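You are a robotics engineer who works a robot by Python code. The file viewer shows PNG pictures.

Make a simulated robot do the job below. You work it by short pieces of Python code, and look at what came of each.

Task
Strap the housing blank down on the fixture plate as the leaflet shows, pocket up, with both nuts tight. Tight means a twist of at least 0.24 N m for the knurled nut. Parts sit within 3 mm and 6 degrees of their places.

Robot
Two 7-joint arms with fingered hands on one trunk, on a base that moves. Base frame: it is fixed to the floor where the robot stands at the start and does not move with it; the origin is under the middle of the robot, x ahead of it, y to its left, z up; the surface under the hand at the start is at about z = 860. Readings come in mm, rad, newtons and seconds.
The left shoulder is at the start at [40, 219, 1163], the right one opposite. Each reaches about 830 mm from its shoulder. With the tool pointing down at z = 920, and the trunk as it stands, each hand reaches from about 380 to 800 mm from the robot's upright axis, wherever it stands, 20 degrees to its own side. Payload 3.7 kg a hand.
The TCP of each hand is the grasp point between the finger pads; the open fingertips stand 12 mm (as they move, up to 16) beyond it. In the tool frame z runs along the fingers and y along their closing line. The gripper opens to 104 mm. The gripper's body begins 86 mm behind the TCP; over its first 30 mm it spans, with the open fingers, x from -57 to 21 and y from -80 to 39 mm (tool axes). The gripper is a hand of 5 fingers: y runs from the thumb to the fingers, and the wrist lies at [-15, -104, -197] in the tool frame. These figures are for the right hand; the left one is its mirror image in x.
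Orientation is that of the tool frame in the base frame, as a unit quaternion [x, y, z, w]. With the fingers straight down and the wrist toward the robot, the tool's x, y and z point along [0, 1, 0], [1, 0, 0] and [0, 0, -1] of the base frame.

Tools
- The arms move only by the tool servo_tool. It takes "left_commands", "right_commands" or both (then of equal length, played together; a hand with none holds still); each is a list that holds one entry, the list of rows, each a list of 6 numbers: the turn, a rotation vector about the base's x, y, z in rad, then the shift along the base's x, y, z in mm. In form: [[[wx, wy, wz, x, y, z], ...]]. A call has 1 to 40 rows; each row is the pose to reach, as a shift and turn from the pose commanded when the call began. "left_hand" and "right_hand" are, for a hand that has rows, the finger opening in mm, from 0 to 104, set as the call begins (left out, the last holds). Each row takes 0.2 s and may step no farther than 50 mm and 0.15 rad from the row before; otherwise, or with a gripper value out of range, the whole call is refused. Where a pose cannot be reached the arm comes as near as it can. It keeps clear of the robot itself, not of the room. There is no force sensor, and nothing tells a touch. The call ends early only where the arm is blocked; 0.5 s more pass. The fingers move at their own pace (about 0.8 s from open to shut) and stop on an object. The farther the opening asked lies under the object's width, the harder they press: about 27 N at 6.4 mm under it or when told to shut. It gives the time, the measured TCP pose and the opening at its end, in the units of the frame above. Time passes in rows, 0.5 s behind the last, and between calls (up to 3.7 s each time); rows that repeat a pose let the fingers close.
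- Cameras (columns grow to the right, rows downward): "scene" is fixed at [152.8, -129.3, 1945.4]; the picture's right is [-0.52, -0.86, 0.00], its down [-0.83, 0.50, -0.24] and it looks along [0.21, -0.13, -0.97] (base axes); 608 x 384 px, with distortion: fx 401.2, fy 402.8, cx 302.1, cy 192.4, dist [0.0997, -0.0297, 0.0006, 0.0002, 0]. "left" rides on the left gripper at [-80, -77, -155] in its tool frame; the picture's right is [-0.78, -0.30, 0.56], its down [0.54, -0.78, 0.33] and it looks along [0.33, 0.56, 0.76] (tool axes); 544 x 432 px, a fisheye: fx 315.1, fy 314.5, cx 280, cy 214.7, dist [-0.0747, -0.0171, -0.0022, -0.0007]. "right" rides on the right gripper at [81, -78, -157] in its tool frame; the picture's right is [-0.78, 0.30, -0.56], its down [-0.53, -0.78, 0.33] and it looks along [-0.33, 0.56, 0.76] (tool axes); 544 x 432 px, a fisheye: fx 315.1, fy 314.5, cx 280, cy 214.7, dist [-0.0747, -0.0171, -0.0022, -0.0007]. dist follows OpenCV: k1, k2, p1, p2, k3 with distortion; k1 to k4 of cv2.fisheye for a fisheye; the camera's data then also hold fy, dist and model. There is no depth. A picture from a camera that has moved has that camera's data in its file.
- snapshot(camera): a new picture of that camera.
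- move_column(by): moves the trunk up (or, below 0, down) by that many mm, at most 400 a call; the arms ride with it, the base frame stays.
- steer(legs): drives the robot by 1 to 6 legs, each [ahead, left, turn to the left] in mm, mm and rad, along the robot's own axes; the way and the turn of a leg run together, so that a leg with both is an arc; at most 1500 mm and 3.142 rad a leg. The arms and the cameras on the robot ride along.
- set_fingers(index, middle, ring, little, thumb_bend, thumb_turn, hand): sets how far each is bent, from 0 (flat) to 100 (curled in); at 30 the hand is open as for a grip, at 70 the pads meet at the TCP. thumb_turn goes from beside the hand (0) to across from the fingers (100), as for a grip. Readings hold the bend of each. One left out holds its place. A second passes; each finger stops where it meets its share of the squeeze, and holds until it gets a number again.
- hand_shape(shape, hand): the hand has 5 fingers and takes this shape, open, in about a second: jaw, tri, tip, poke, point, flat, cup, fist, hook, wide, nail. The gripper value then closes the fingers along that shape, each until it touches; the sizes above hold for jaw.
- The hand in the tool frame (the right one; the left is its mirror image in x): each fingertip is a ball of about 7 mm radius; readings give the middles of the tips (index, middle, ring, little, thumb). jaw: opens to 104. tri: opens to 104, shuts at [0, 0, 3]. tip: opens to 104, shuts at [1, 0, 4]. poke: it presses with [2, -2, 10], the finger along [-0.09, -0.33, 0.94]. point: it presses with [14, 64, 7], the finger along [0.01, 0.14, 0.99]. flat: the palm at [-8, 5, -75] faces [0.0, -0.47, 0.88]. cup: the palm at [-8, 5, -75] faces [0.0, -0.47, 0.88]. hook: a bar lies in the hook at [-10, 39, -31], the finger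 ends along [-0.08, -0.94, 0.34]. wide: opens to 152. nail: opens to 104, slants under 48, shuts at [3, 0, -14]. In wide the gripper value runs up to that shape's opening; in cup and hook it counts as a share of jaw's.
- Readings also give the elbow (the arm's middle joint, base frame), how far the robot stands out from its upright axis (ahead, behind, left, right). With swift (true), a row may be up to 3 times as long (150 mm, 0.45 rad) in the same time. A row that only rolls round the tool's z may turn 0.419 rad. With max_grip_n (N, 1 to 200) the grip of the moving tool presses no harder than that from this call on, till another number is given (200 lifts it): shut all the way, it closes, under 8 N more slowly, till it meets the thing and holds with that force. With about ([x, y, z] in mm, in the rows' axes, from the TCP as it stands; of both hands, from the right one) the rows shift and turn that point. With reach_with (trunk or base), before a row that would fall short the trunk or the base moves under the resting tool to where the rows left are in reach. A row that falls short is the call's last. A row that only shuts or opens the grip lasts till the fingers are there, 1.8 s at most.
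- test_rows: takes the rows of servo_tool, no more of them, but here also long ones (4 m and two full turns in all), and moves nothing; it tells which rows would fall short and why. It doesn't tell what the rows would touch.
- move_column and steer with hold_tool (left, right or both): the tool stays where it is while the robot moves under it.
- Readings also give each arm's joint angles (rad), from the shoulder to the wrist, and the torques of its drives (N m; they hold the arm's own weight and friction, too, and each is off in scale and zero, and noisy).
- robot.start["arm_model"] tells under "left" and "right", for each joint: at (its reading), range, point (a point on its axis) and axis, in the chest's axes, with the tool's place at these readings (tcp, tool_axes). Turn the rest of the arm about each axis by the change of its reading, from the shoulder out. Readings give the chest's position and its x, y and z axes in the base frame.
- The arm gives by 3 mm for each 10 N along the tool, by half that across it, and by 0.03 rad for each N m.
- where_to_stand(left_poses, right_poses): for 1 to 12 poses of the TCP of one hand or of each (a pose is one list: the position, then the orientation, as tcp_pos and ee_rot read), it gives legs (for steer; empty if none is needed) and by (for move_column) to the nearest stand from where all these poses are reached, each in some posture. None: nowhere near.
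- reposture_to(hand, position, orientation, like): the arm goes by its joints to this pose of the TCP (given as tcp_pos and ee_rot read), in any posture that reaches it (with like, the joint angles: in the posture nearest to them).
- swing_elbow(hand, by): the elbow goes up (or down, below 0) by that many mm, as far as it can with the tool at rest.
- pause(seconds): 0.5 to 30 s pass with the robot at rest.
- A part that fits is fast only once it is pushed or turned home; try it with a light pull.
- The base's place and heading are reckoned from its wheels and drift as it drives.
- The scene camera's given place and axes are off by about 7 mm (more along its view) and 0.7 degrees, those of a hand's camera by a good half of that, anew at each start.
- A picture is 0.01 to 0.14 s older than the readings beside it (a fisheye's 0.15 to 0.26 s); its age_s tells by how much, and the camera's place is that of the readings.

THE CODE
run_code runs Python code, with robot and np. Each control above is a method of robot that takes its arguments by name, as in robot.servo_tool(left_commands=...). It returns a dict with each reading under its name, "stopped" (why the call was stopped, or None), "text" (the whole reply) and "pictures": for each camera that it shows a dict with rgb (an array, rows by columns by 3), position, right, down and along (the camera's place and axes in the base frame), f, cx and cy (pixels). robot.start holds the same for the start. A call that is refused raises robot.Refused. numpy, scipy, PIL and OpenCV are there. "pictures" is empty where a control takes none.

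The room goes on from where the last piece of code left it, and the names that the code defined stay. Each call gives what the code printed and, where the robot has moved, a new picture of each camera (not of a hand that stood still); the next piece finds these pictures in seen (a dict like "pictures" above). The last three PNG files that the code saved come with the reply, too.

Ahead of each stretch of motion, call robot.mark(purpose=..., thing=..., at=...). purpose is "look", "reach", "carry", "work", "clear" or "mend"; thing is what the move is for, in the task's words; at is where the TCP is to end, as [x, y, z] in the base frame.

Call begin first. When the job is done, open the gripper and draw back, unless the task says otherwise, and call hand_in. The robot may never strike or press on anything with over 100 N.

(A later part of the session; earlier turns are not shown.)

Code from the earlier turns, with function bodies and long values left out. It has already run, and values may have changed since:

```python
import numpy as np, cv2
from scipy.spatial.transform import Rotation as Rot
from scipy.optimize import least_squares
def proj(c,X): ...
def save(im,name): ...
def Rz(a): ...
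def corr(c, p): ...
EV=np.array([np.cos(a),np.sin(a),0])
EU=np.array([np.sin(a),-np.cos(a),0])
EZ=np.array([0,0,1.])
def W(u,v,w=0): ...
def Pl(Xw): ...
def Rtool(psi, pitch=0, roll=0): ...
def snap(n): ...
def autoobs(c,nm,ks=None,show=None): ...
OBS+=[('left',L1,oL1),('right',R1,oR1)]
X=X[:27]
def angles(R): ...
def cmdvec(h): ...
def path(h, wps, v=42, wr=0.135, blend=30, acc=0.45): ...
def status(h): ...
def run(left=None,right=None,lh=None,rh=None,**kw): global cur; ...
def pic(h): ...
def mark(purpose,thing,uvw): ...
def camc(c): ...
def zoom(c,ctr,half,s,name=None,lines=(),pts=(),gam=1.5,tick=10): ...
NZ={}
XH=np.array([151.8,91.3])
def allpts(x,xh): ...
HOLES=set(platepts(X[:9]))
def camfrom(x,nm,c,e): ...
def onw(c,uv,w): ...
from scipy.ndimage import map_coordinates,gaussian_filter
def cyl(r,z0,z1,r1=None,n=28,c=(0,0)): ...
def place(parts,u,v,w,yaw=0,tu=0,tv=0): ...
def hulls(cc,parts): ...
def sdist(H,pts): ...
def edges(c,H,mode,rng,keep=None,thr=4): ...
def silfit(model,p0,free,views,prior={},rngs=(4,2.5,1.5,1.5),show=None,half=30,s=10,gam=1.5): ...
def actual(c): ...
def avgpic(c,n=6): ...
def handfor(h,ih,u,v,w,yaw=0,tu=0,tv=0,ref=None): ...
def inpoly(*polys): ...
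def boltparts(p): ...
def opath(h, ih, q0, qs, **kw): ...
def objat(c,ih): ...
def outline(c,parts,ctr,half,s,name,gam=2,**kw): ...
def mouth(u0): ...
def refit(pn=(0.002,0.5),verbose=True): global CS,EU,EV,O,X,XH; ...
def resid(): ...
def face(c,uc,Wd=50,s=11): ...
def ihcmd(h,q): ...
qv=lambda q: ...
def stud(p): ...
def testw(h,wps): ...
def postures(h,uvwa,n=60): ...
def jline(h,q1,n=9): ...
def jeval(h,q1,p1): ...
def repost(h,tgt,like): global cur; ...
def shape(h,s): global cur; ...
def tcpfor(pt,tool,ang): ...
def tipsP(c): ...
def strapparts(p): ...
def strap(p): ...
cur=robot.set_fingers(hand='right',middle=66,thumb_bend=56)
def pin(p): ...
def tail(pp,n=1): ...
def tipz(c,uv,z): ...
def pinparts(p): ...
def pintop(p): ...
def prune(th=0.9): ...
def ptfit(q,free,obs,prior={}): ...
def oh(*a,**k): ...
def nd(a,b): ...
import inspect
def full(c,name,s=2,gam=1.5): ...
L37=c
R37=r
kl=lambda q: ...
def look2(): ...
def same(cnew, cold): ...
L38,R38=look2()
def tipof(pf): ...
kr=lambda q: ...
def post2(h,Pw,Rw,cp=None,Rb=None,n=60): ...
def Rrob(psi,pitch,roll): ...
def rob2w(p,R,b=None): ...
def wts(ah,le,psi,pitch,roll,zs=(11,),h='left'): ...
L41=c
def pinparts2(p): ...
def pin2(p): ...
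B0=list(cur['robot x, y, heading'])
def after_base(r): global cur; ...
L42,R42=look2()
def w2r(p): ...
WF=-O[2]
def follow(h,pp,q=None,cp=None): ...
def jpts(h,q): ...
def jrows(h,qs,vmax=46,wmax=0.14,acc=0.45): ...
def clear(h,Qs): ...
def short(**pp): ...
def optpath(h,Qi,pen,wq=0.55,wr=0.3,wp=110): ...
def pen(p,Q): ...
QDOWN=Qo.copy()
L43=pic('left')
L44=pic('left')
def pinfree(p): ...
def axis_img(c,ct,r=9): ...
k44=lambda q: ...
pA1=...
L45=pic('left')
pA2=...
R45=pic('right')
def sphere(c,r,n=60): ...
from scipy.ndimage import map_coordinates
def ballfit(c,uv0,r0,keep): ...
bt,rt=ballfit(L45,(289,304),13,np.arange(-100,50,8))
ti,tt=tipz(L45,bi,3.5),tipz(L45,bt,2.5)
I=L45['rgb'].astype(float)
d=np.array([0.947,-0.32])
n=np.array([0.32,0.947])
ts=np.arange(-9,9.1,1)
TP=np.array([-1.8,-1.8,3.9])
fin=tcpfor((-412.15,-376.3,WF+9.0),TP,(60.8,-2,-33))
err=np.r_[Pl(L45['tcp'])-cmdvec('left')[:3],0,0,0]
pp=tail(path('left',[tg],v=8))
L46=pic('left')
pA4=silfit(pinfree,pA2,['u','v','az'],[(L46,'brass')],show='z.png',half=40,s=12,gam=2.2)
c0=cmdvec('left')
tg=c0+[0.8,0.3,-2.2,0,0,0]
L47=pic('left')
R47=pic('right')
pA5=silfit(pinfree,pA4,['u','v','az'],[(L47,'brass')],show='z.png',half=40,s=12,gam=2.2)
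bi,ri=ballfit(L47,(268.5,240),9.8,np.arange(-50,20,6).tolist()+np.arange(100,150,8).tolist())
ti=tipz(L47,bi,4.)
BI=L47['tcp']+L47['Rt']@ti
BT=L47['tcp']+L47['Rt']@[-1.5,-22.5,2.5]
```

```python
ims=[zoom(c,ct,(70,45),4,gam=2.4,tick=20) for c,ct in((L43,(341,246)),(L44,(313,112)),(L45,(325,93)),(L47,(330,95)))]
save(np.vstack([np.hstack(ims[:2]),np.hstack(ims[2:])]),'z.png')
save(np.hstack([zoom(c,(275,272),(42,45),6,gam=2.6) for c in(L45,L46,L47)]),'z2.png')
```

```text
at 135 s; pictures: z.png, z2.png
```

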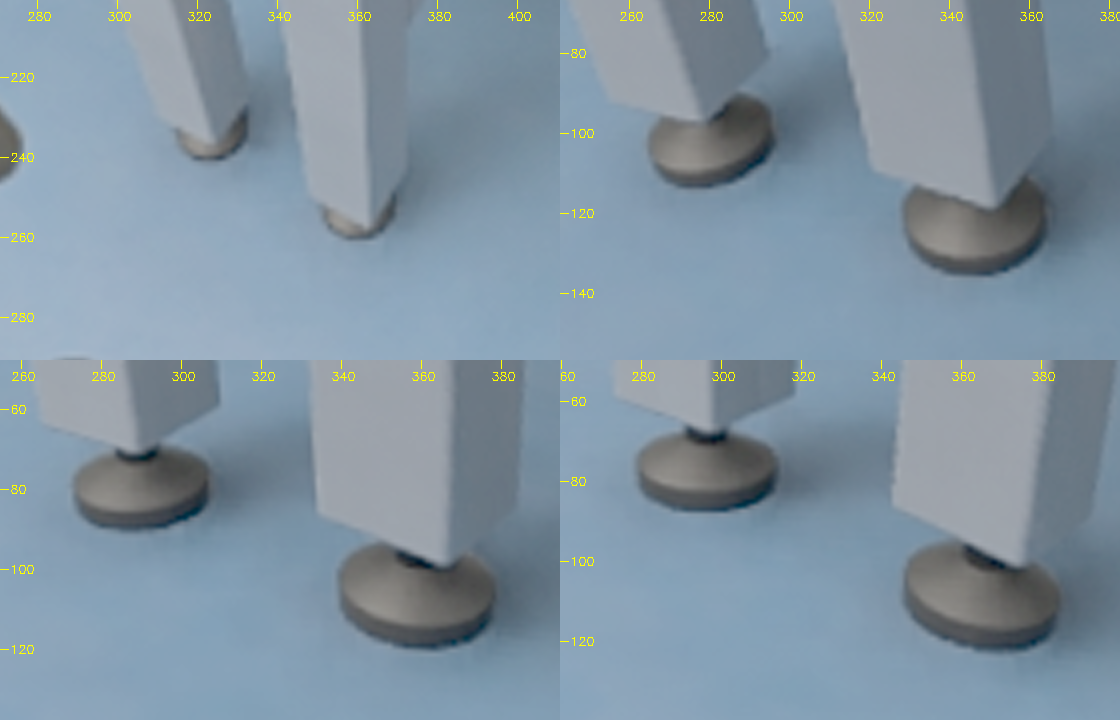

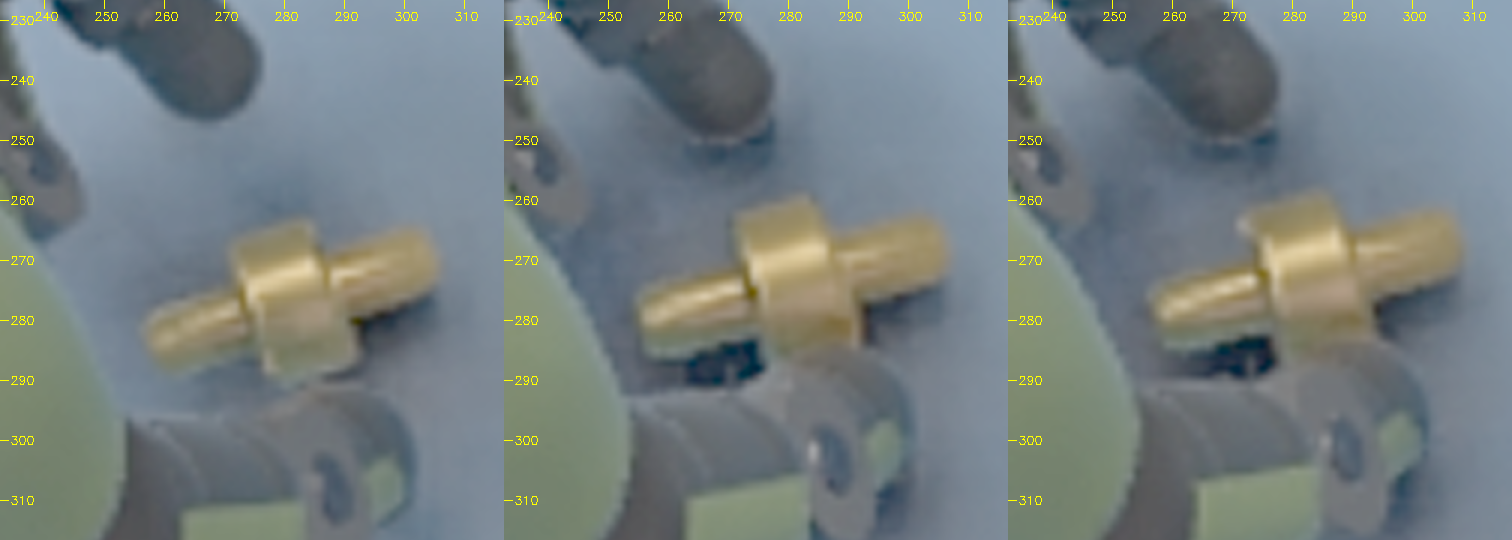

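```python
views=[L43,L44,L45,L46,L47]
feet0=[onw(L44,(280.5,104),WF),onw(L44,(346,124),WF)]
def foot(u,v,R): return place([cyl(R,0,4.5)],u,v,WF)
EE=[];Rf=19
for c in views:
    ee=[]
    for f in feet0:
        p=dict(u=f[0],v=f[1],R=Rf);cc=camc(c)
        for rng in(4,2.5,1.5):
            H=hulls(cc,foot(p['u'],p['v'],p['R']));ct=H[0][0].mean(0)
            e=edges(c,H,'blue',rng,lambda q:q[:,1]>ct[1]+1,thr=2)
            so=least_squares(lambda x:sdist(hulls(cc,foot(*x)),e),[p['u'],p['v'],p['R']],loss='cauchy',f_scale=.5);p=dict(zip('uvR',so.x))
        ee.append(e);print(np.round(so.x,1),len(e),end=' | ')
    print();EE.append(ee)
pc=[np.array([337.37,341.21])]+[proj(camc(c),W(p['u'],p['v'],p['w'])) for c,p in((L44,pA1),(L45,pA2),(L46,pA4),(L47,pA5))]
def camp(c,e):
    cc=dict(camc(c));R=Rot.from_rotvec(e[:3]).as_matrix();cc['position']=c['tcp']+R@(cc['position']-c['tcp'])+e[3:]
    for k in('right','down','along'):cc[k]=R@np.array(cc[k])
    return cc
def res(x):
    r=[]
    for i,c in enumerate(views):
        e=x[7+6*i:13+6*i];cc=camp(c,e)
        for j in range(2):r.append(sdist(hulls(cc,foot(x[2*j],x[2*j+1],x[4])),EE[i][j])/0.9)
        r.append((proj(cc,W(x[5],x[6],WF+8.5))-pc[i])/0.25);r.append(e[:3]/0.003);r.append(e[3:5]/1.2);r.append([(e[5]-x[-1])/1.0])
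    r.append([x[-1]/5]);return np.concatenate(r)
x0=np.r_[feet0[0][:2],feet0[1][:2],19,-412,-376,np.zeros(31)]
from scipy.optimize._numdiff import approx_derivative
so=least_squares(res,x0,jac=lambda x:approx_derivative(res,x,method='2-point',abs_step=1e-5),x_scale='jac');sd=np.sqrt(np.diag(np.linalg.inv(so.jac.T@so.jac)))
print(so.cost,so.x[:7],so.x[-1],sd[-1])
for i in range(5):e=so.x[7+6*i:13+6*i];print(np.degrees(e[:3]),e[3:],sd[12+6*i])
```

```text
[-579.5 -177.3   22.5] 34 | [-478.9 -177.5   22.4] 36 | 
[-581.5 -180.4   21.9] 52 | [-481.7 -180.4   21.8] 62 | 
[-580.7 -179.    21.6] 53 | [-480.4 -179.    21.5] 63 | 
[-581.3 -179.    21.6] 53 | [-481.4 -178.5   21.5] 62 | 
[-582.5 -178.7   21.6] 54 | [-482.3 -178.3   21.7] 63 | 
12.797067693392721 [-580.95 -179.45 -481.01 -179.28   21.66 -412.76 -376.62] -0.2855662227832051 1.4249628164558756
[0.14 0.01 0.08] [ 0.01  0.98 -0.34] 1.9547483564167398
[-0.03 -0.11  0.08] [ 0.49 -1.41 -0.03] 1.5248861484615555
[-0.04  0.01 -0.04] [-0.05  0.76 -0.13] 1.3550065876575375
[ 0.08  0.1  -0.12] [ 0.14  0.47 -0.37] 1.3225693576242787
[ 0.   -0.01 -0.01] [-0.58 -0.79 -0.57] 1.3263711906263365
at 135 s; pictures: none, as the robot has not moved
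```

```python
def ang_b(psi,beta,roll):
    R=Rtool(psi)@Rot.from_euler('x',beta,degrees=True).as_matrix()@Rot.from_euler('y',roll,degrees=True).as_matrix();a=angles(R);a[0]+=360*np.round((psi-a[0])/360);return a
M=np.c_[EU,EV,EZ]
h0=-881.0+(M.T@Rtool(60.8,-2,-33)@[0,-22,2.3])[2];print(h0-WF)
a=ang_b(60.8,5.3,-33);Rn=M.T@Rtool(*a)
tg=tcpfor((-412.6,-376.4,0),TP,a)-[0.5,-0.3,0,0,0,0];tg[2]=h0-(Rn@[0,-19,2.8])[2]
print(tg,'index h',tg[2]+(Rn@[-2.5,18,4.3])[2]-WF,'closed',tg[2]+(Rn@[-2.5,12,4.8])[2]-WF)
c0=cmdvec('left');pp=np.array([c0+[0,0,4.5,0,0,0],(c0+tg)/2+[0,0,3,0,0,0],tg+[0,0,0.8,0,0,0],tg,tg]);print(short(left=pp))
run(left=pp,lh=24)
L48=pic('left');avgpic(L48,8);print(L48['tips'],cur['chest position'],cur['left_joint torques'])
pA6=silfit(pinfree,pA5,['u','v','az'],[(L48,'brass',lambda q:q[:,1]<277)],show='z.png',half=40,s=12,gam=2.4)
print('pin in tool',L48['Rt'].T@(W(pA6['u'],pA6['v'],pA6['w'])-L48['tcp']),[Pl(L48['tcp']+L48['Rt']@t)[2]-WF for t in([-2.5,18,4.3],[0,-19,2.8])])
```

```text
11.961523824994629
[-416.62 -378.29 -882.99   64.23    6.31  -32.84] index h 8.646961381874462 closed 8.78364233568368
every row is in reach
t 136.1 rows 5 stopped None
["left joints allow a turn about the tool's z of: [0.175, -0.524]"]
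left at [-416.74 -378.64 -883.33] [ 64.04   5.92 -33.04] err [-0.12 -0.35 -0.34] [0.32 0.21 0.02] gap 24.1 elbow [-423. -556. -425.] q [-0.01, 0.445, -1.328, 0.6, 2.196, 0.768, 0.628]
[[ -0.9  16.2   3.1]
 [  9.3  -3.7 -46.9]
 [ 24.4  -7.5 -55. ]
 [ 36.4  -7.9 -62.5]
 [ -0.4 -20.2   2.8]] [-168.2, 85.9, 763.6] [-0.06, 5.31, -0.23, -0.76, 0.27, 0.16, -0.23]
{'u': (-413.31, 0.08), 'v': (-376.07, 0.09), 'az': (-28.83, 0.36)} n [105] med 0.22
pin in tool [-1.18 -1.41  5.36] [np.float64(8.420862365111702), np.float64(11.508244808292716)]
at 136 s; pictures: scene, left, z.png
```

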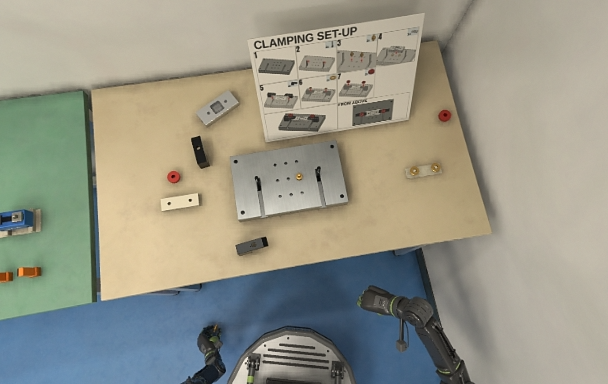

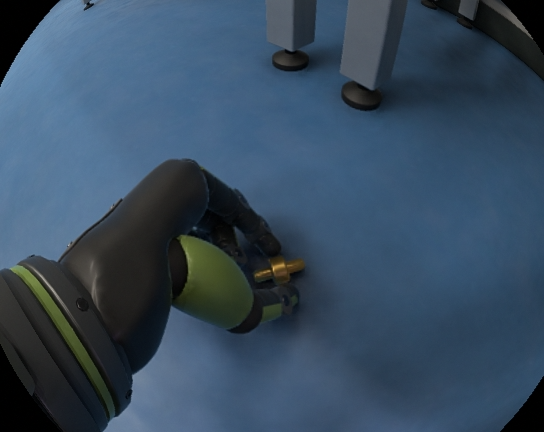

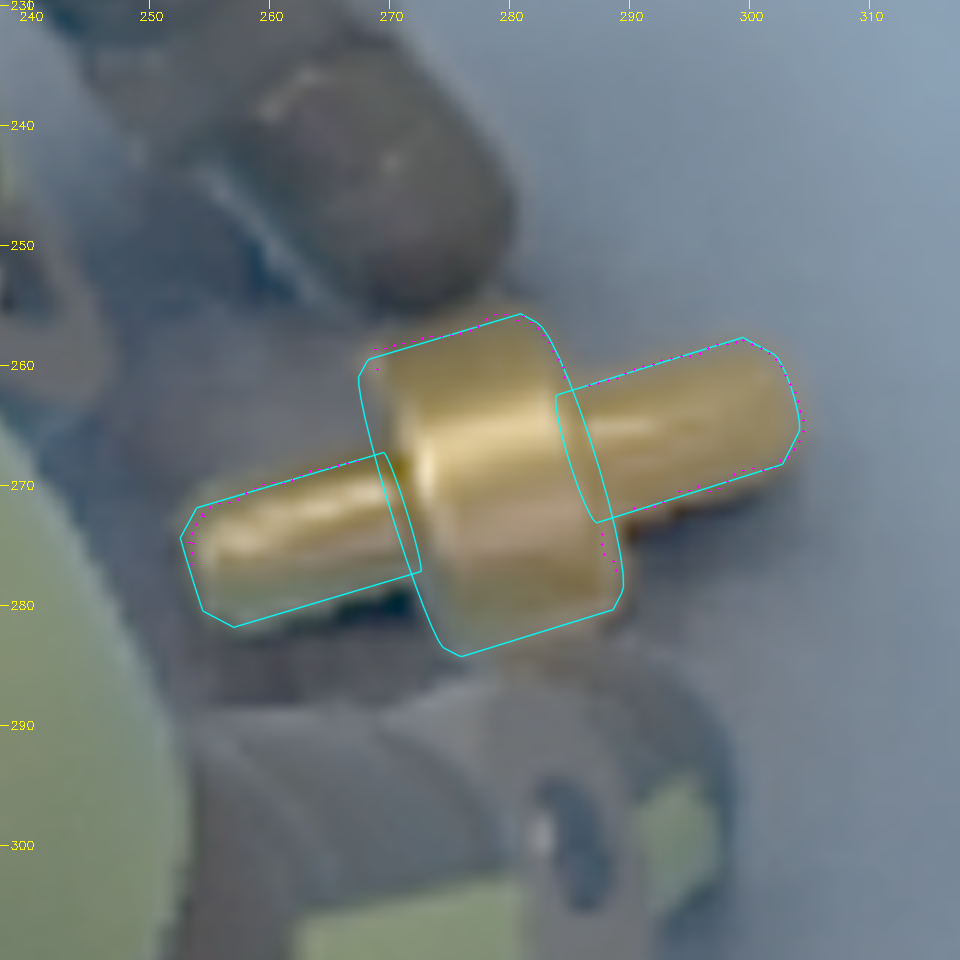

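```python
c0=cmdvec('left')
run(left=[c0-[0,0,0.6,0,0,0]]*2,lh=0,max_grip_n=5)
L49=pic('left');avgpic(L49,5);print(L49['tips'][[0,4]],cur['left_bend'])
c0=cmdvec('left')
run(left=[c0+[0,0,d,0,0,0] for d in(3,8,14,18,18)])
L50=pic('left');avgpic(L50,5);print(L50['tips'][[0,4]],cur['left_bend'])
save(np.hstack([zoom(c,(279,270),(36,42),8,gam=2.4) for c in(L49,L50)]),'z.png')
```

```text
t 137.4 rows 2 stopped None
["left joints allow a turn about the tool's z of: [0.175, -0.524]"]
left at [-417.55 -376.49 -883.03] [ 64.     5.8  -32.99] err [-0.93  1.8   0.56] [0.33 0.32 0.05] gap 17.4 elbow [-425. -552. -428.] q [-0.007, 0.442, -1.33, 0.586, 2.192, 0.766, 0.637]
[[  0.   14.8   3.6]
 [  0.5 -13.9   3.5]] [65.0, 97.0, 99.0, 100.0, 65.0, 100.0]
t 138.8 rows 5 stopped None
["left joints allow a turn about the tool's z of: [0.524, -0.524]"]
left at [-416.47 -378.22 -867.53] [ 64.28   6.24 -32.75] err [ 0.15  0.07 -1.94] [-0.06  0.1   0.08] gap 18.2 elbow [-454. -554. -414.] q [-0.04, 0.536, -1.293, 0.787, 2.26, 0.813, 0.513]
[[  0.5  15.3   4.2]
 [  0.5 -15.    2.5]] [64.0, 98.0, 99.0, 100.0, 63.0, 100.0]
at 139 s; pictures: scene, left, z.png
```

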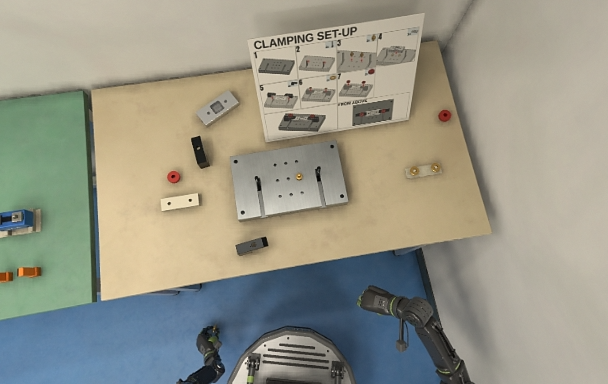

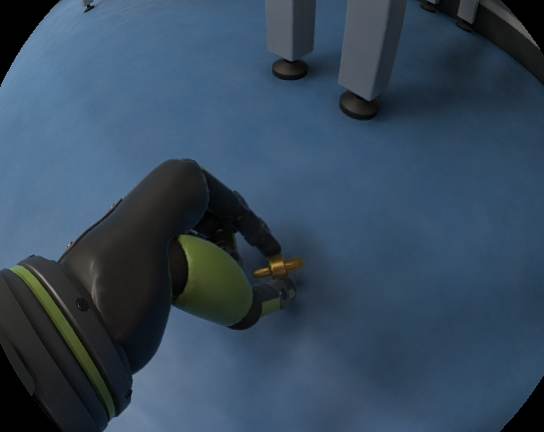

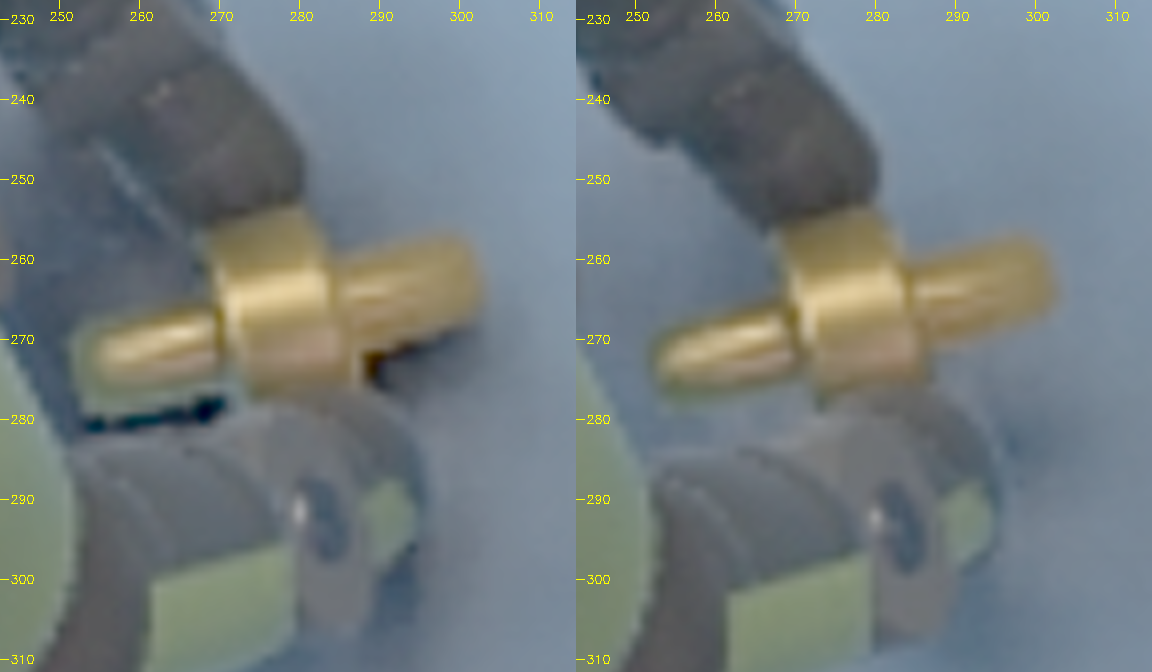

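```python
def pinhand(c,p0,show=None,keep=lambda q:(np.abs(q[:,0]-277)>9)):
    # fit the pin in the hand: start from its pose in the tool frame
    p,R=actual(c);ce=Pl(p+R@p0['ct']);d=M.T@R@p0['dt'];q=dict(pA2);q.update(u=ce[0],v=ce[1],w=ce[2],az=np.degrees(np.arctan2(-d[0],d[1])),el=np.degrees(np.arcsin(d[2])))
    return q
def tool_pin(p): # pin given in the tool frame of picture p['c']
    a,b=np.radians([p['a'],p['b']]);d=np.array([-np.sin(a)*np.cos(b),np.sin(b),np.cos(a)*np.cos(b)]);e=np.cross([0,1,0],d);e/=np.linalg.norm(e);R=np.c_[e,np.cross(d,e),d]
    P,Rt=actual(p['c']);return [P+((x-[0,0,p['hc']/2])@R.T+[p['x'],p['y'],p['z']])@Rt.T for x in pinparts2(p)]
IP=dict(pA2);IP.update(x=-0.8,y=0,z=5.0,a=57,b=0,rp=3.55,rs=3.5,hp=12,ls=12,hc=10,rc=8.45)
kp=lambda q:(np.abs(q[:,0]-277.5)>6.5)&(q[:,1]>256)&(q[:,1]<280)
def fitin(c,show=None):
    p=dict(IP);p['c']=c;return silfit(tool_pin,p,['x','y','b','a'],[(c,'brass',kp)],prior={'a':3},rngs=(2.5,1.5,1.5),show=show,half=36,s=12,gam=2.2)
f0=fitin(L50)
cur=robot.pause(seconds=3)
L51=pic('left');avgpic(L51,5);f1=fitin(L51,'z.png');print(L51['tips'][[0,4]],cur['time_s'])
```

```text
{'x': (-0.34, 0.12), 'y': (1.31, 0.07), 'b': (-3.38, 0.94), 'a': (59.51, 2.09)} n [124] med 0.29
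{'x': (-0.27, 0.12), 'y': (1.37, 0.07), 'b': (-3.22, 1.0), 'a': (59.44, 2.19)} n [124] med 0.3
[[  0.5  15.3   4.2]
 [  0.5 -15.    2.5]] 141.8
at 142 s; pictures: scene, z.png
```

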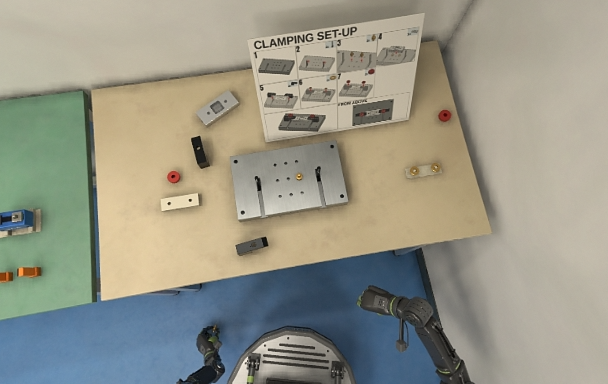

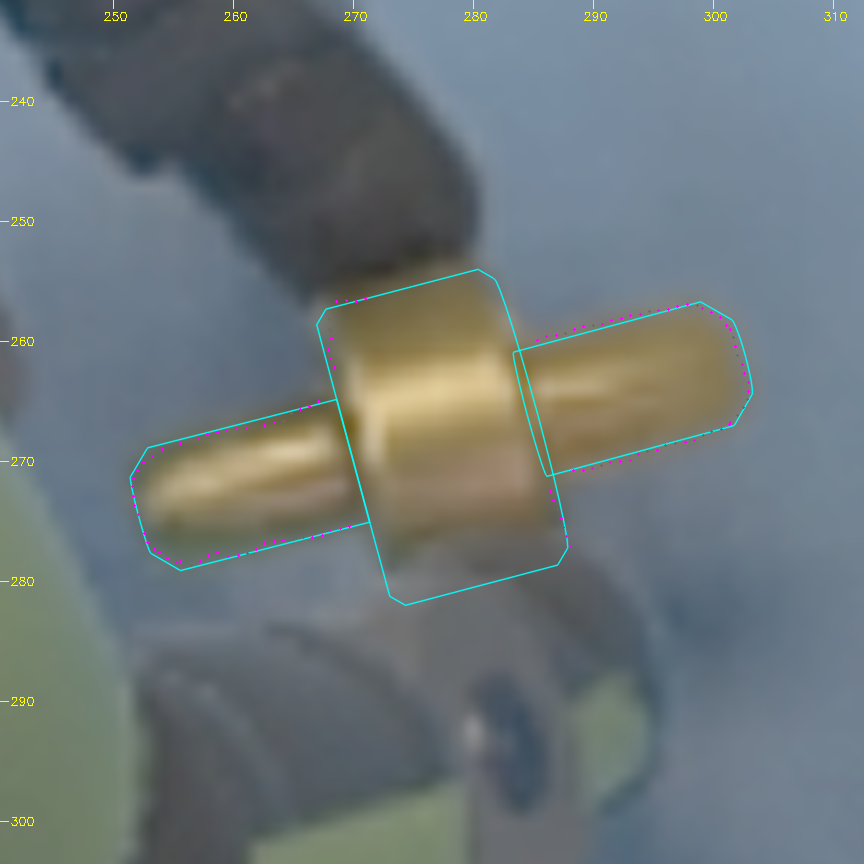

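```python
mark('carry','brass pin',(-30,0,15))
after_base(robot.move_column(by=400))
L52=pic('left');avgpic(L52,5);f2=fitin(L52,'z.png');print(L52['tips'][[0,4]])
```

```text
left at [-416.29 -378.69 -468.23] [ 64.27   6.19 -32.85] err [0. 0. 0.] [0. 0. 0.] gap 18.2 elbow [-450. -551.  -14.] q [-0.031, 0.534, -1.318, 0.782, 2.271, 0.819, 0.525]
right at [ 201.16 -369.89   60.97] [63.83  0.05  0.11] err [0. 0. 0.] [0. 0. 0.] gap 30.1 elbow [ 397. -650.  136.] q [0.628, 0.998, -0.405, 2.054, 1.66, -1.504, -0.588]
147.3 None [-165.4, 79.9, -0.622] [446.0, 345.0, 436.0, 561.0] [-167.8, 85.4, 1162.8] [-400.0, 71.0]
{'x': (0.23, 0.1), 'y': (0.54, 0.08), 'b': (-2.77, 0.64), 'a': (58.16, 1.43)} n [125] med 0.37
[[  0.5  15.3   4.2]
 [  0.5 -15.    2.5]]
at 147 s; pictures: scene, right, left, z.png
```

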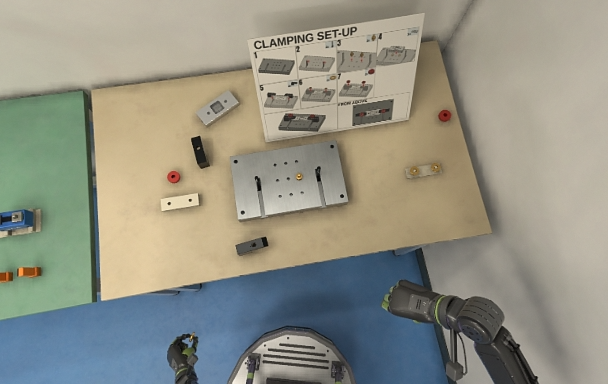

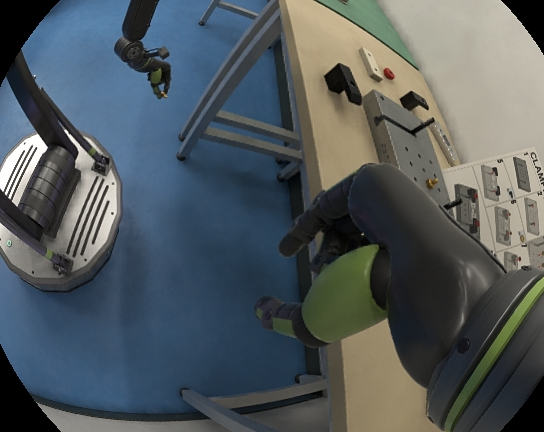

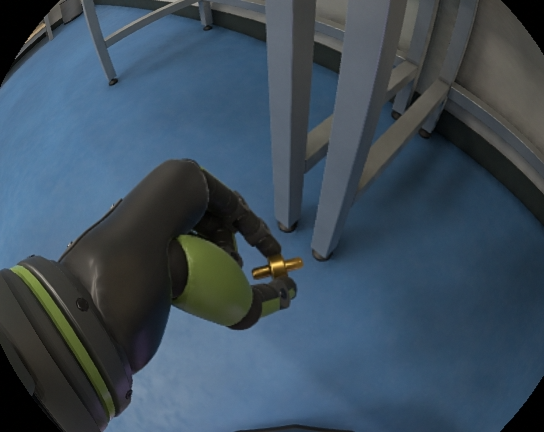

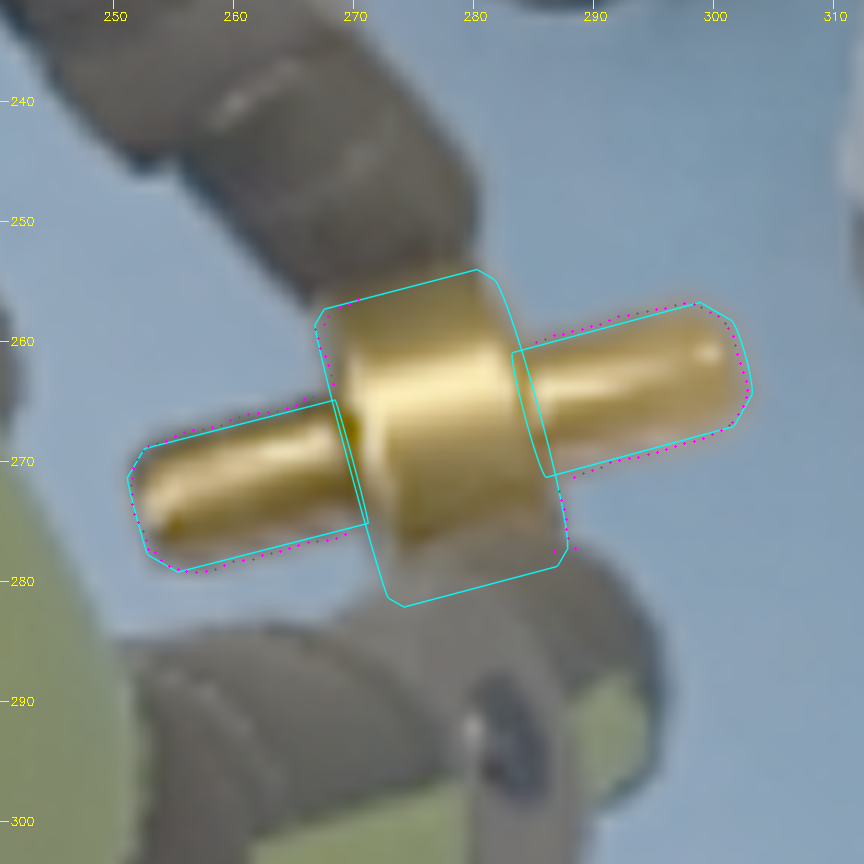

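```python
c_,r_=snap('left');print([k for k in r_],[k for k in c_ if k!='rgb'])
def mount(c):
    Rc=np.c_[c['right'],c['down'],c['along']];return c['Rt'].T@(np.array(c['position'])-c['tcp']),c['Rt'].T@Rc
for c in(L37,L38,L41,L45,L50,L51,L52):print(np.round(mount(c)[0],2))
print([np.round(mount(c)[0],2) for c in(R37,R42,R45)])
```

```text
['stopped', 'text', 'taken', 'pictures'] ['position', 'right', 'down', 'along', 'f', 'cx', 'cy', 'fy', 'dist', 'model', 'age_s']
[ -79.27  -76.99 -155.51]
[ -79.47  -77.77 -154.73]
[ -79.53  -76.18 -155.47]
[ -81.85  -76.67 -154.68]
[ -79.79  -75.94 -155.37]
[ -80.13  -75.91 -155.17]
[ -79.26  -76.   -154.48]
[array([  82.06,  -78.59, -157.11]), array([  82.06,  -78.11, -156.7 ]), array([  81.94,  -77.68, -157.7 ])]
at 147 s; pictures: none, as the robot has not moved
```

```python
MNT={}
for h in('left','right'):
    ms=[mount(c) for nm,c,o in OBS if nm==h and 'tcp' in c]
    MNT[h]=(np.mean([m[0] for m in ms],0),Rot.from_matrix([m[1] for m in ms]).mean().as_matrix());print(h,len(ms),MNT[h][0],np.std([m[0] for m in ms],0))
def actual(c):
    Rt=np.c_[c['right'],c['down'],c['along']]@MNT[c['name']][1].T;u,s,vt=np.linalg.svd(Rt);Rt=u@vt
    p=np.array(c['position'])-Rt@MNT[c['name']][0]
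    for i,(nm,cc,o) in enumerate(OBS):
        if cc is c:
            e=NZ[i];return p+e[3:],Rot.from_rotvec(e[:3]).as_matrix()@Rt
    return p,Rt
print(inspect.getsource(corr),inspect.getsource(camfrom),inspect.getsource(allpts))
for c in(L50,L51,L52):f2=fitin(c)
```

```text
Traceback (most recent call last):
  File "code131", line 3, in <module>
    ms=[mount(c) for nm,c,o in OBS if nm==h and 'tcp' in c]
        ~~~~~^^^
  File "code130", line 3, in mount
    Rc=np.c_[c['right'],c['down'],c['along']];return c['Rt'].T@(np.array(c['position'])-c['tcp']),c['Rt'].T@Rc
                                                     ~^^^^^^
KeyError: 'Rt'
at 147 s; pictures: none, as the robot has not moved
```

```python
MNT={}
for h in('left','right'):
    ms=[mount(c) for nm,c,o in OBS if nm==h and 'Rt' in c]
    MNT[h]=(np.mean([m[0] for m in ms],0),Rot.from_matrix([m[1] for m in ms]).mean().as_matrix());print(h,len(ms),MNT[h][0],np.std([m[0] for m in ms],0))
def actual(c):
    Rt=np.c_[c['right'],c['down'],c['along']]@MNT[c['name']][1].T;u,s,vt=np.linalg.svd(Rt);Rt=u@vt
    p=np.array(c['position'])-Rt@MNT[c['name']][0]
    for i,(nm,cc,o) in enumerate(OBS):
        if cc is c:
            e=NZ[i];return p+e[3:],Rot.from_rotvec(e[:3]).as_matrix()@Rt
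    return p,Rt
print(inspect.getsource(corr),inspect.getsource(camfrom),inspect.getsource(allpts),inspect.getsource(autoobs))
for c in(L50,L51,L52):f2=fitin(c)
```

```text
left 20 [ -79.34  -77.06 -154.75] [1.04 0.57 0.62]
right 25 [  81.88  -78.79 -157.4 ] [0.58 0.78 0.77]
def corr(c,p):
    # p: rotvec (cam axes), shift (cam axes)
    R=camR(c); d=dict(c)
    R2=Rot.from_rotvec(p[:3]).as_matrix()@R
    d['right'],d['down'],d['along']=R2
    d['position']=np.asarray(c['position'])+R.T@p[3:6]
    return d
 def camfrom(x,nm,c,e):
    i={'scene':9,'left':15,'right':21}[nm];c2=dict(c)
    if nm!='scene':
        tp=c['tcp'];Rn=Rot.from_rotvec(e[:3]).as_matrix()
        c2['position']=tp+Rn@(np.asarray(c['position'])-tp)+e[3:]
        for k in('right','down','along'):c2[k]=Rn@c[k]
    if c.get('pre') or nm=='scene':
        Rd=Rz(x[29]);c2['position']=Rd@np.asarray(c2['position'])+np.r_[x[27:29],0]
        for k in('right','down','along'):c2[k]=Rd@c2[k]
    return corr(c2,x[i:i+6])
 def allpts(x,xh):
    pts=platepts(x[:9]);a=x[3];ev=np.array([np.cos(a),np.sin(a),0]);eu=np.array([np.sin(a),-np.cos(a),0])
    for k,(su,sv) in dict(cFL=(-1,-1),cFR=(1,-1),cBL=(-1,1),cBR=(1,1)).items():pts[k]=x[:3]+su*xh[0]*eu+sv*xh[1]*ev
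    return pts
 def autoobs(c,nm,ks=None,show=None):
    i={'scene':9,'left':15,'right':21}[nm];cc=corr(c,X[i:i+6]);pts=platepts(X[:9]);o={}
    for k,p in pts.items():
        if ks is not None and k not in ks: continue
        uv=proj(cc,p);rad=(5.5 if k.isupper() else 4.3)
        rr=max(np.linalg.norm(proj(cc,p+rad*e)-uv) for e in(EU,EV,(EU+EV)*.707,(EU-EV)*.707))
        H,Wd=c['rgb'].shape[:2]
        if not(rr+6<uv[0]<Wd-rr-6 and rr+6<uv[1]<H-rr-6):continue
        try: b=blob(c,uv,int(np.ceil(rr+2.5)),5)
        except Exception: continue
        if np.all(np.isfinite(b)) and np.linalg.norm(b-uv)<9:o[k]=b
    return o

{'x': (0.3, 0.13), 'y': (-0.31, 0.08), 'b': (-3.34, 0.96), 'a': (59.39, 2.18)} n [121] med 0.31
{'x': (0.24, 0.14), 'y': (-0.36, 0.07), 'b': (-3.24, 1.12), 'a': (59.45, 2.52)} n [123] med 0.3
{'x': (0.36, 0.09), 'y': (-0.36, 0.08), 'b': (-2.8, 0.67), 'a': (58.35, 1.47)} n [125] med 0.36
at 147 s; pictures: none, as the robot has not moved
```

```python
def pinang(psi,a=57.5,b=-3):
    a_,b_=np.radians([a,b]);d=np.array([-np.sin(a_)*np.cos(b_),np.sin(b_),np.cos(a_)*np.cos(b_)])
    R=Rtool(psi,0,a);dw=R@d;ax=np.cross(dw,-EZ);R=Rot.from_rotvec(ax/np.linalg.norm(ax)*np.arccos(-dw[2])).as_matrix()@R
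    an=angles(R);an[0]+=360*np.round((psi-an[0])/360);return an
PC=np.array([0.3,-0.35,5.]);an=pinang(-60);print(an)
fut=tcpfor((-30,-50,50),PC,an)
Bn=cur['robot x, y, heading']
def back2now(pose):
    Rr=Rz(Bn[2]-B0[2]);p=Rr@(W(*pose[:3])-[B0[0],B0[1],0])+[Bn[0],Bn[1],0];return p,Rr@Rtool(*pose[3:])
p,R=back2now(fut);print(Pl(p),angles(R))
Q,Ps,m=post2('left',p,R,n=200);i=np.argsort(Ps[:,3,2])
for j in i[::8]:print(np.round(Q[j],2),np.round(Pl(Ps[j,3])),round(m[j],2))
```

```text
[-55.3   -5.57  57.38]
[  26.49 -308.31   52.45] [-69.63  -5.57  57.38]
[ 0.11 -0.16 -0.97  2.21 -0.69 -1.43 -0.68] [-236. -559.  -40.] 0.24
[ 0.15 -0.14 -0.99  2.21 -0.68 -1.45 -0.64] [-240. -548.  -39.] 0.26
[ 0.03 -0.22 -0.93  2.21 -0.72 -1.36 -0.75] [-226. -586.  -38.] 0.19
[-0.03 -0.26 -0.9   2.21 -0.74 -1.31 -0.82] [-217. -607.  -35.] 0.14
[ 0.3  -0.05 -1.08  2.21 -0.61 -1.57 -0.49] [-255. -495.  -31.] 0.3
[-0.1  -0.32 -0.86  2.21 -0.76 -1.24 -0.89] [-206. -633.  -28.] 0.08
[-0.14 -0.35 -0.85  2.21 -0.77 -1.2  -0.93] [-200. -644.  -24.] 0.05
[-0.14 -0.35 -0.85  2.21 -0.77 -1.2  -0.93] [-200. -645.  -24.] 0.05
[-0.14 -0.35 -0.85  2.21 -0.77 -1.2  -0.93] [-200. -645.  -24.] 0.05
[-0.14 -0.35 -0.85  2.21 -0.77 -1.2  -0.93] [-200. -645.  -24.] 0.05
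[ 0.46  0.03 -1.18  2.21 -0.52 -1.67 -0.33] [-265. -446.  -13.] 0.3
[ 0.54  0.06 -1.24  2.21 -0.48 -1.72 -0.25] [-269. -423.   -1.] 0.29
[ 0.64  0.09 -1.3   2.21 -0.41 -1.76 -0.15] [-272. -398.   15.] 0.25
[ 0.73  0.11 -1.37  2.21 -0.35 -1.8  -0.05] [-273. -374.   34.] 0.21
[ 0.85  0.13 -1.45  2.21 -0.27 -1.84  0.07] [-272. -350.   59.] 0.17
[ 1.03  0.14 -1.58  2.21 -0.13 -1.88  0.27] [-267. -318.  104.] 0.13
[ 1.19  0.13 -1.7   2.21 -0.   -1.89  0.45] [-257. -297.  148.] 0.12
[ 1.31  0.11 -1.79  2.21  0.09 -1.88  0.59] [-248. -287.  183.] 0.12
[ 1.54  0.04 -1.95  2.21  0.27 -1.84  0.85] [-225. -282.  251.] 0.17
[ 1.74 -0.06 -2.07  2.21  0.42 -1.76  1.08] [-199. -293.  310.] 0.25
at 147 s; pictures: none, as the robot has not moved
```

```python
an=pinang(-70);fut=tcpfor((-30,-25,44),PC,an);print(fut)
p,R=back2now(fut);print(Pl(p),angles(R))
Q,Ps,m=post2('left',p,R,n=200);El=np.array([Pl(x) for x in Ps[:,3]])
j=np.argmin(np.abs(El[:,2]-150));qf=Q[j];print(qf,El[j],m[j])
q0=np.array(cur['left_joint angles'])
Qi=QDOWN[::-1].copy();t=np.linspace(0,1,len(Qi))[:,None];Qi=Qi+(1-t)*(q0-Qi[0])+t*(qf-Qi[-1])
def pen(p,Q): return np.concatenate([np.maximum(0,p[k][:,1]+335)*(1/(1+np.exp((p[k][:,2]-25)/10)))/12 for k in('tcp','cam','kn','wr')]+[np.maximum(0,p['tcp'][:,0]-40)/20])
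Qo=optpath('left',Qi,pen);print(np.round(Qo,2))
pp,Qs2=jrows('left',Qo,vmax=36,wmax=0.11,acc=0.3);print(len(pp));print(np.round(pp[::2]))
for q in Qs2[::3]:
    j_=jpts('left',q);print({k:np.round(j_[k]).astype(int).tolist() for k in('tcp','kn','cam','wr','el')})
print(short(left=pp))
```

```text
[-28.29 -29.04  46.45 -65.3   -5.57  57.38]
[  31.93 -284.27   46.45] [-79.63  -5.57  57.38]
[ 1.17  0.29 -1.67  2.24 -0.02 -1.59  0.33] [-308.37 -293.3   145.42] 0.2781599583629797
cost 9.8
[[-0.03  0.53 -1.32  0.78  2.27  0.82  0.52]
 [-0.07  0.6  -1.26  0.9   1.99  0.76  0.46]
 [-0.1   0.67 -1.2   1.01  1.73  0.67  0.4 ]
 [-0.12  0.73 -1.14  1.13  1.47  0.54  0.35]
 [-0.12  0.77 -1.08  1.26  1.23  0.4   0.32]
 [-0.11  0.8  -1.03  1.4   0.98  0.23  0.32]
 [-0.07  0.82 -1.    1.57  0.75  0.02  0.33]
 [ 0.02  0.81 -1.01  1.74  0.54 -0.21  0.37]
 [ 0.15  0.78 -1.08  1.91  0.36 -0.47  0.41]
 [ 0.31  0.72 -1.18  2.06  0.22 -0.74  0.43]
 [ 0.49  0.63 -1.31  2.18  0.1  -1.01  0.43]
 [ 0.69  0.51 -1.46  2.26  0.01 -1.27  0.41]
 [ 0.91  0.37 -1.58  2.29 -0.04 -1.51  0.38]
 [ 1.17  0.29 -1.67  2.24 -0.02 -1.59  0.33]]
35
[[-414. -379. -467.   63.    6.  -33.]
 [-399. -378. -460.   56.    6.  -33.]
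 [-372. -377. -447.   43.    5.  -34.]
 [-345. -378. -432.   31.    4.  -35.]
 [-318. -380. -415.   17.    2.  -35.]
 [-288. -382. -397.    4.    0.  -35.]
 [-259. -387. -377.  -10.   -2.  -34.]
 [-228. -391. -355.  -23.   -5.  -32.]
 [-194. -391. -328.  -36.   -7.  -28.]
 [-157. -391. -297.  -47.   -9.  -22.]
 [-119. -380. -256.  -57.   -9.  -14.]
 [ -82. -369. -210.  -64.   -9.   -4.]
 [ -49. -359. -161.  -69.   -9.    7.]
 [ -22. -352. -109.  -73.   -9.   19.]
 [  -1. -344.  -59.  -76.   -8.   31.]
 [  17. -330.   -9.  -78.   -7.   43.]
 [  28. -297.   31.  -79.   -6.   54.]
 [  32. -284.   46.  -80.   -6.   57.]]
{'tcp': [-415, -378, -468], 'kn': [-483, -398, -422], 'cam': [-373, -427, -284], 'wr': [-398, -528, -302], 'el': [-454, -554, -15]}
{'tcp': [-386, -377, -454], 'kn': [-457, -381, -409], 'cam': [-357, -437, -271], 'wr': [-405, -529, -291], 'el': [-471, -558, -7]}
{'tcp': [-345, -378, -432], 'kn': [-414, -360, -386], 'cam': [-338, -449, -251], 'wr': [-412, -521, -273], 'el': [-492, -559, 6]}
{'tcp': [-303, -381, -407], 'kn': [-363, -344, -359], 'cam': [-318, -458, -228], 'wr': [-411, -502, -253], 'el': [-508, -556, 19]}
{'tcp': [-259, -387, -378], 'kn': [-304, -336, -327], 'cam': [-294, -466, -203], 'wr': [-397, -477, -226], 'el': [-520, -551, 29]}
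{'tcp': [-211, -392, -343], 'kn': [-237, -335, -286], 'cam': [-263, -471, -172], 'wr': [-365, -449, -191], 'el': [-526, -542, 36]}
{'tcp': [-157, -391, -297], 'kn': [-161, -336, -233], 'cam': [-218, -473, -131], 'wr': [-310, -421, -137], 'el': [-523, -524, 37]}
{'tcp': [-100, -374, -234], 'kn': [-85, -335, -161], 'cam': [-161, -474, -78], 'wr': [-239, -404, -61], 'el': [-504, -489, 33]}
{'tcp': [-49, -359, -161], 'kn': [-20, -342, -83], 'cam': [-108, -487, -26], 'wr': [-172, -415, 18], 'el': [-464, -438, 31]}
{'tcp': [-10, -349, -84], 'kn': [28, -358, -9], 'cam': [-70, -506, 16], 'wr': [-121, -445, 86], 'el': [-404, -380, 44]}
{'tcp': [17, -330, -9], 'kn': [60, -362, 56], 'cam': [-45, -506, 45], 'wr': [-86, -468, 134], 'el': [-339, -326, 88]}
{'tcp': [31, -288, 43], 'kn': [78, -333, 96], 'cam': [-29, -472, 60], 'wr': [-64, -454, 158], 'el': [-310, -295, 141]}
every row is in reach
at 147 s; pictures: scene
```

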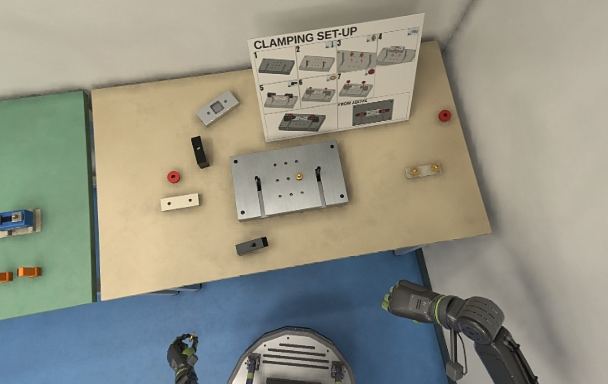

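```python
run(left=tail(pp))
L53,R53=look2();f3=fitin(L53,'z.png');print(L53['tips'][[0,4]],cur['chest position'])
full(R53,'r.png')
```

```text
t 156.7 rows 36 stopped None
["left joints allow a turn about the tool's z of: [2.793, -1.571]"]
left at [  32.9  -282.87   45.67] [-79.71  -5.55  57.44] err [ 0.98  1.38 -0.77] [ 0.06  0.02 -0.06] gap 18.1 elbow [-313. -401.   10.] q [0.586, 0.213, -1.176, 2.248, -0.258, -1.499, -0.272]
{'x': (-0.29, 0.1), 'y': (-0.49, 0.08), 'b': (-2.67, 0.6), 'a': (58.23, 1.25)} n [126] med 0.31
[[  0.5  15.3   4.2]
 [  0.5 -15.    2.5]] [-166.8, 83.4, 1162.5]
at 157 s; pictures: scene, left, z.png, r.png
```

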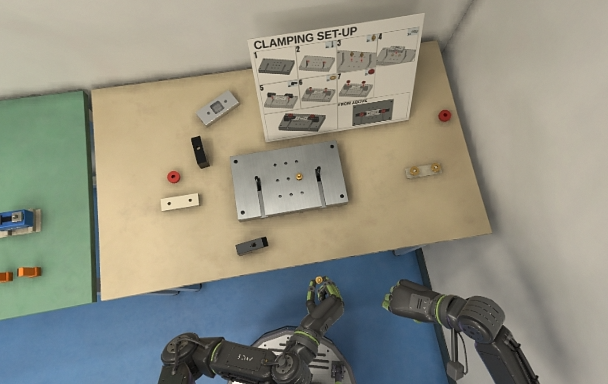

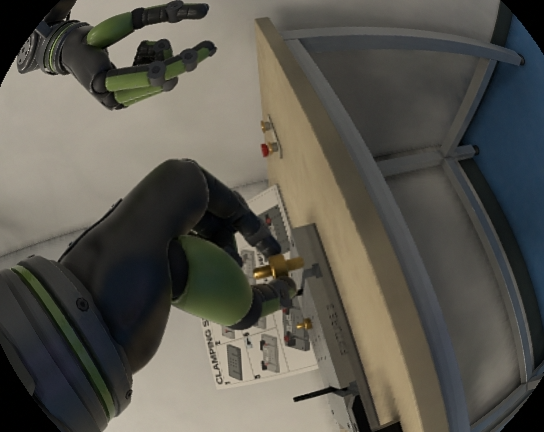

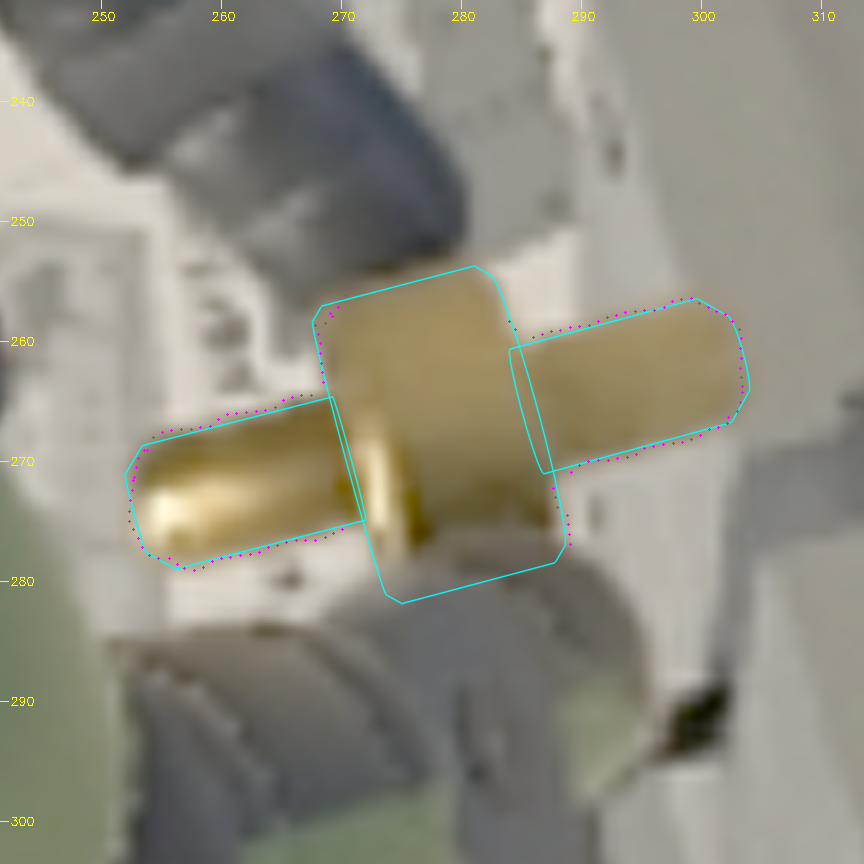

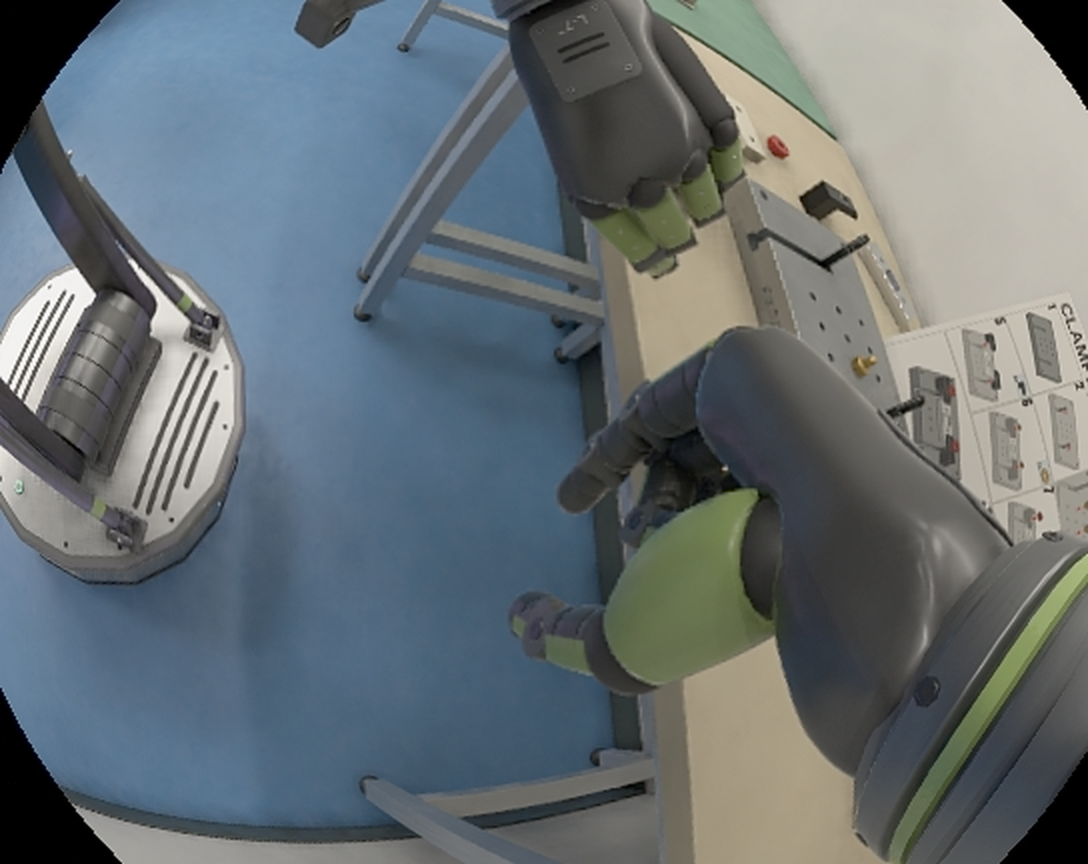

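```python
cur=robot.swing_elbow(hand='left',by=135);print(cur['stopped'],cur['time_s']);status('left')
S54=pic('scene');avgpic(S54,6)
# odometry drift check from the right camera's view of the plate
zoom(R53,(405,165),(50,70),6,'z.png',pts=[tuple(Pl(allpts(X,XH)[k])) for k in HOLES]);print(HOLES)
```

```text
None 158.1
left at [  32.71 -283.48   45.97] [-79.52  -5.65  57.44] err [ 0.78  0.77 -0.47] [ 0.07 -0.03  0.04] gap 18.1 elbow [-309. -294.  142.] q [1.157, 0.298, -1.655, 2.251, -0.033, -1.595, 0.321]
z.png x0,y0,s 355 95 6
{'mr', 'ml', 'mc', 'fr', 'fc', 'bl', 'BL', 'FL', 'FR', 'br', 'bc', 'fl', 'BR'}
at 158 s; pictures: scene, z.png
```

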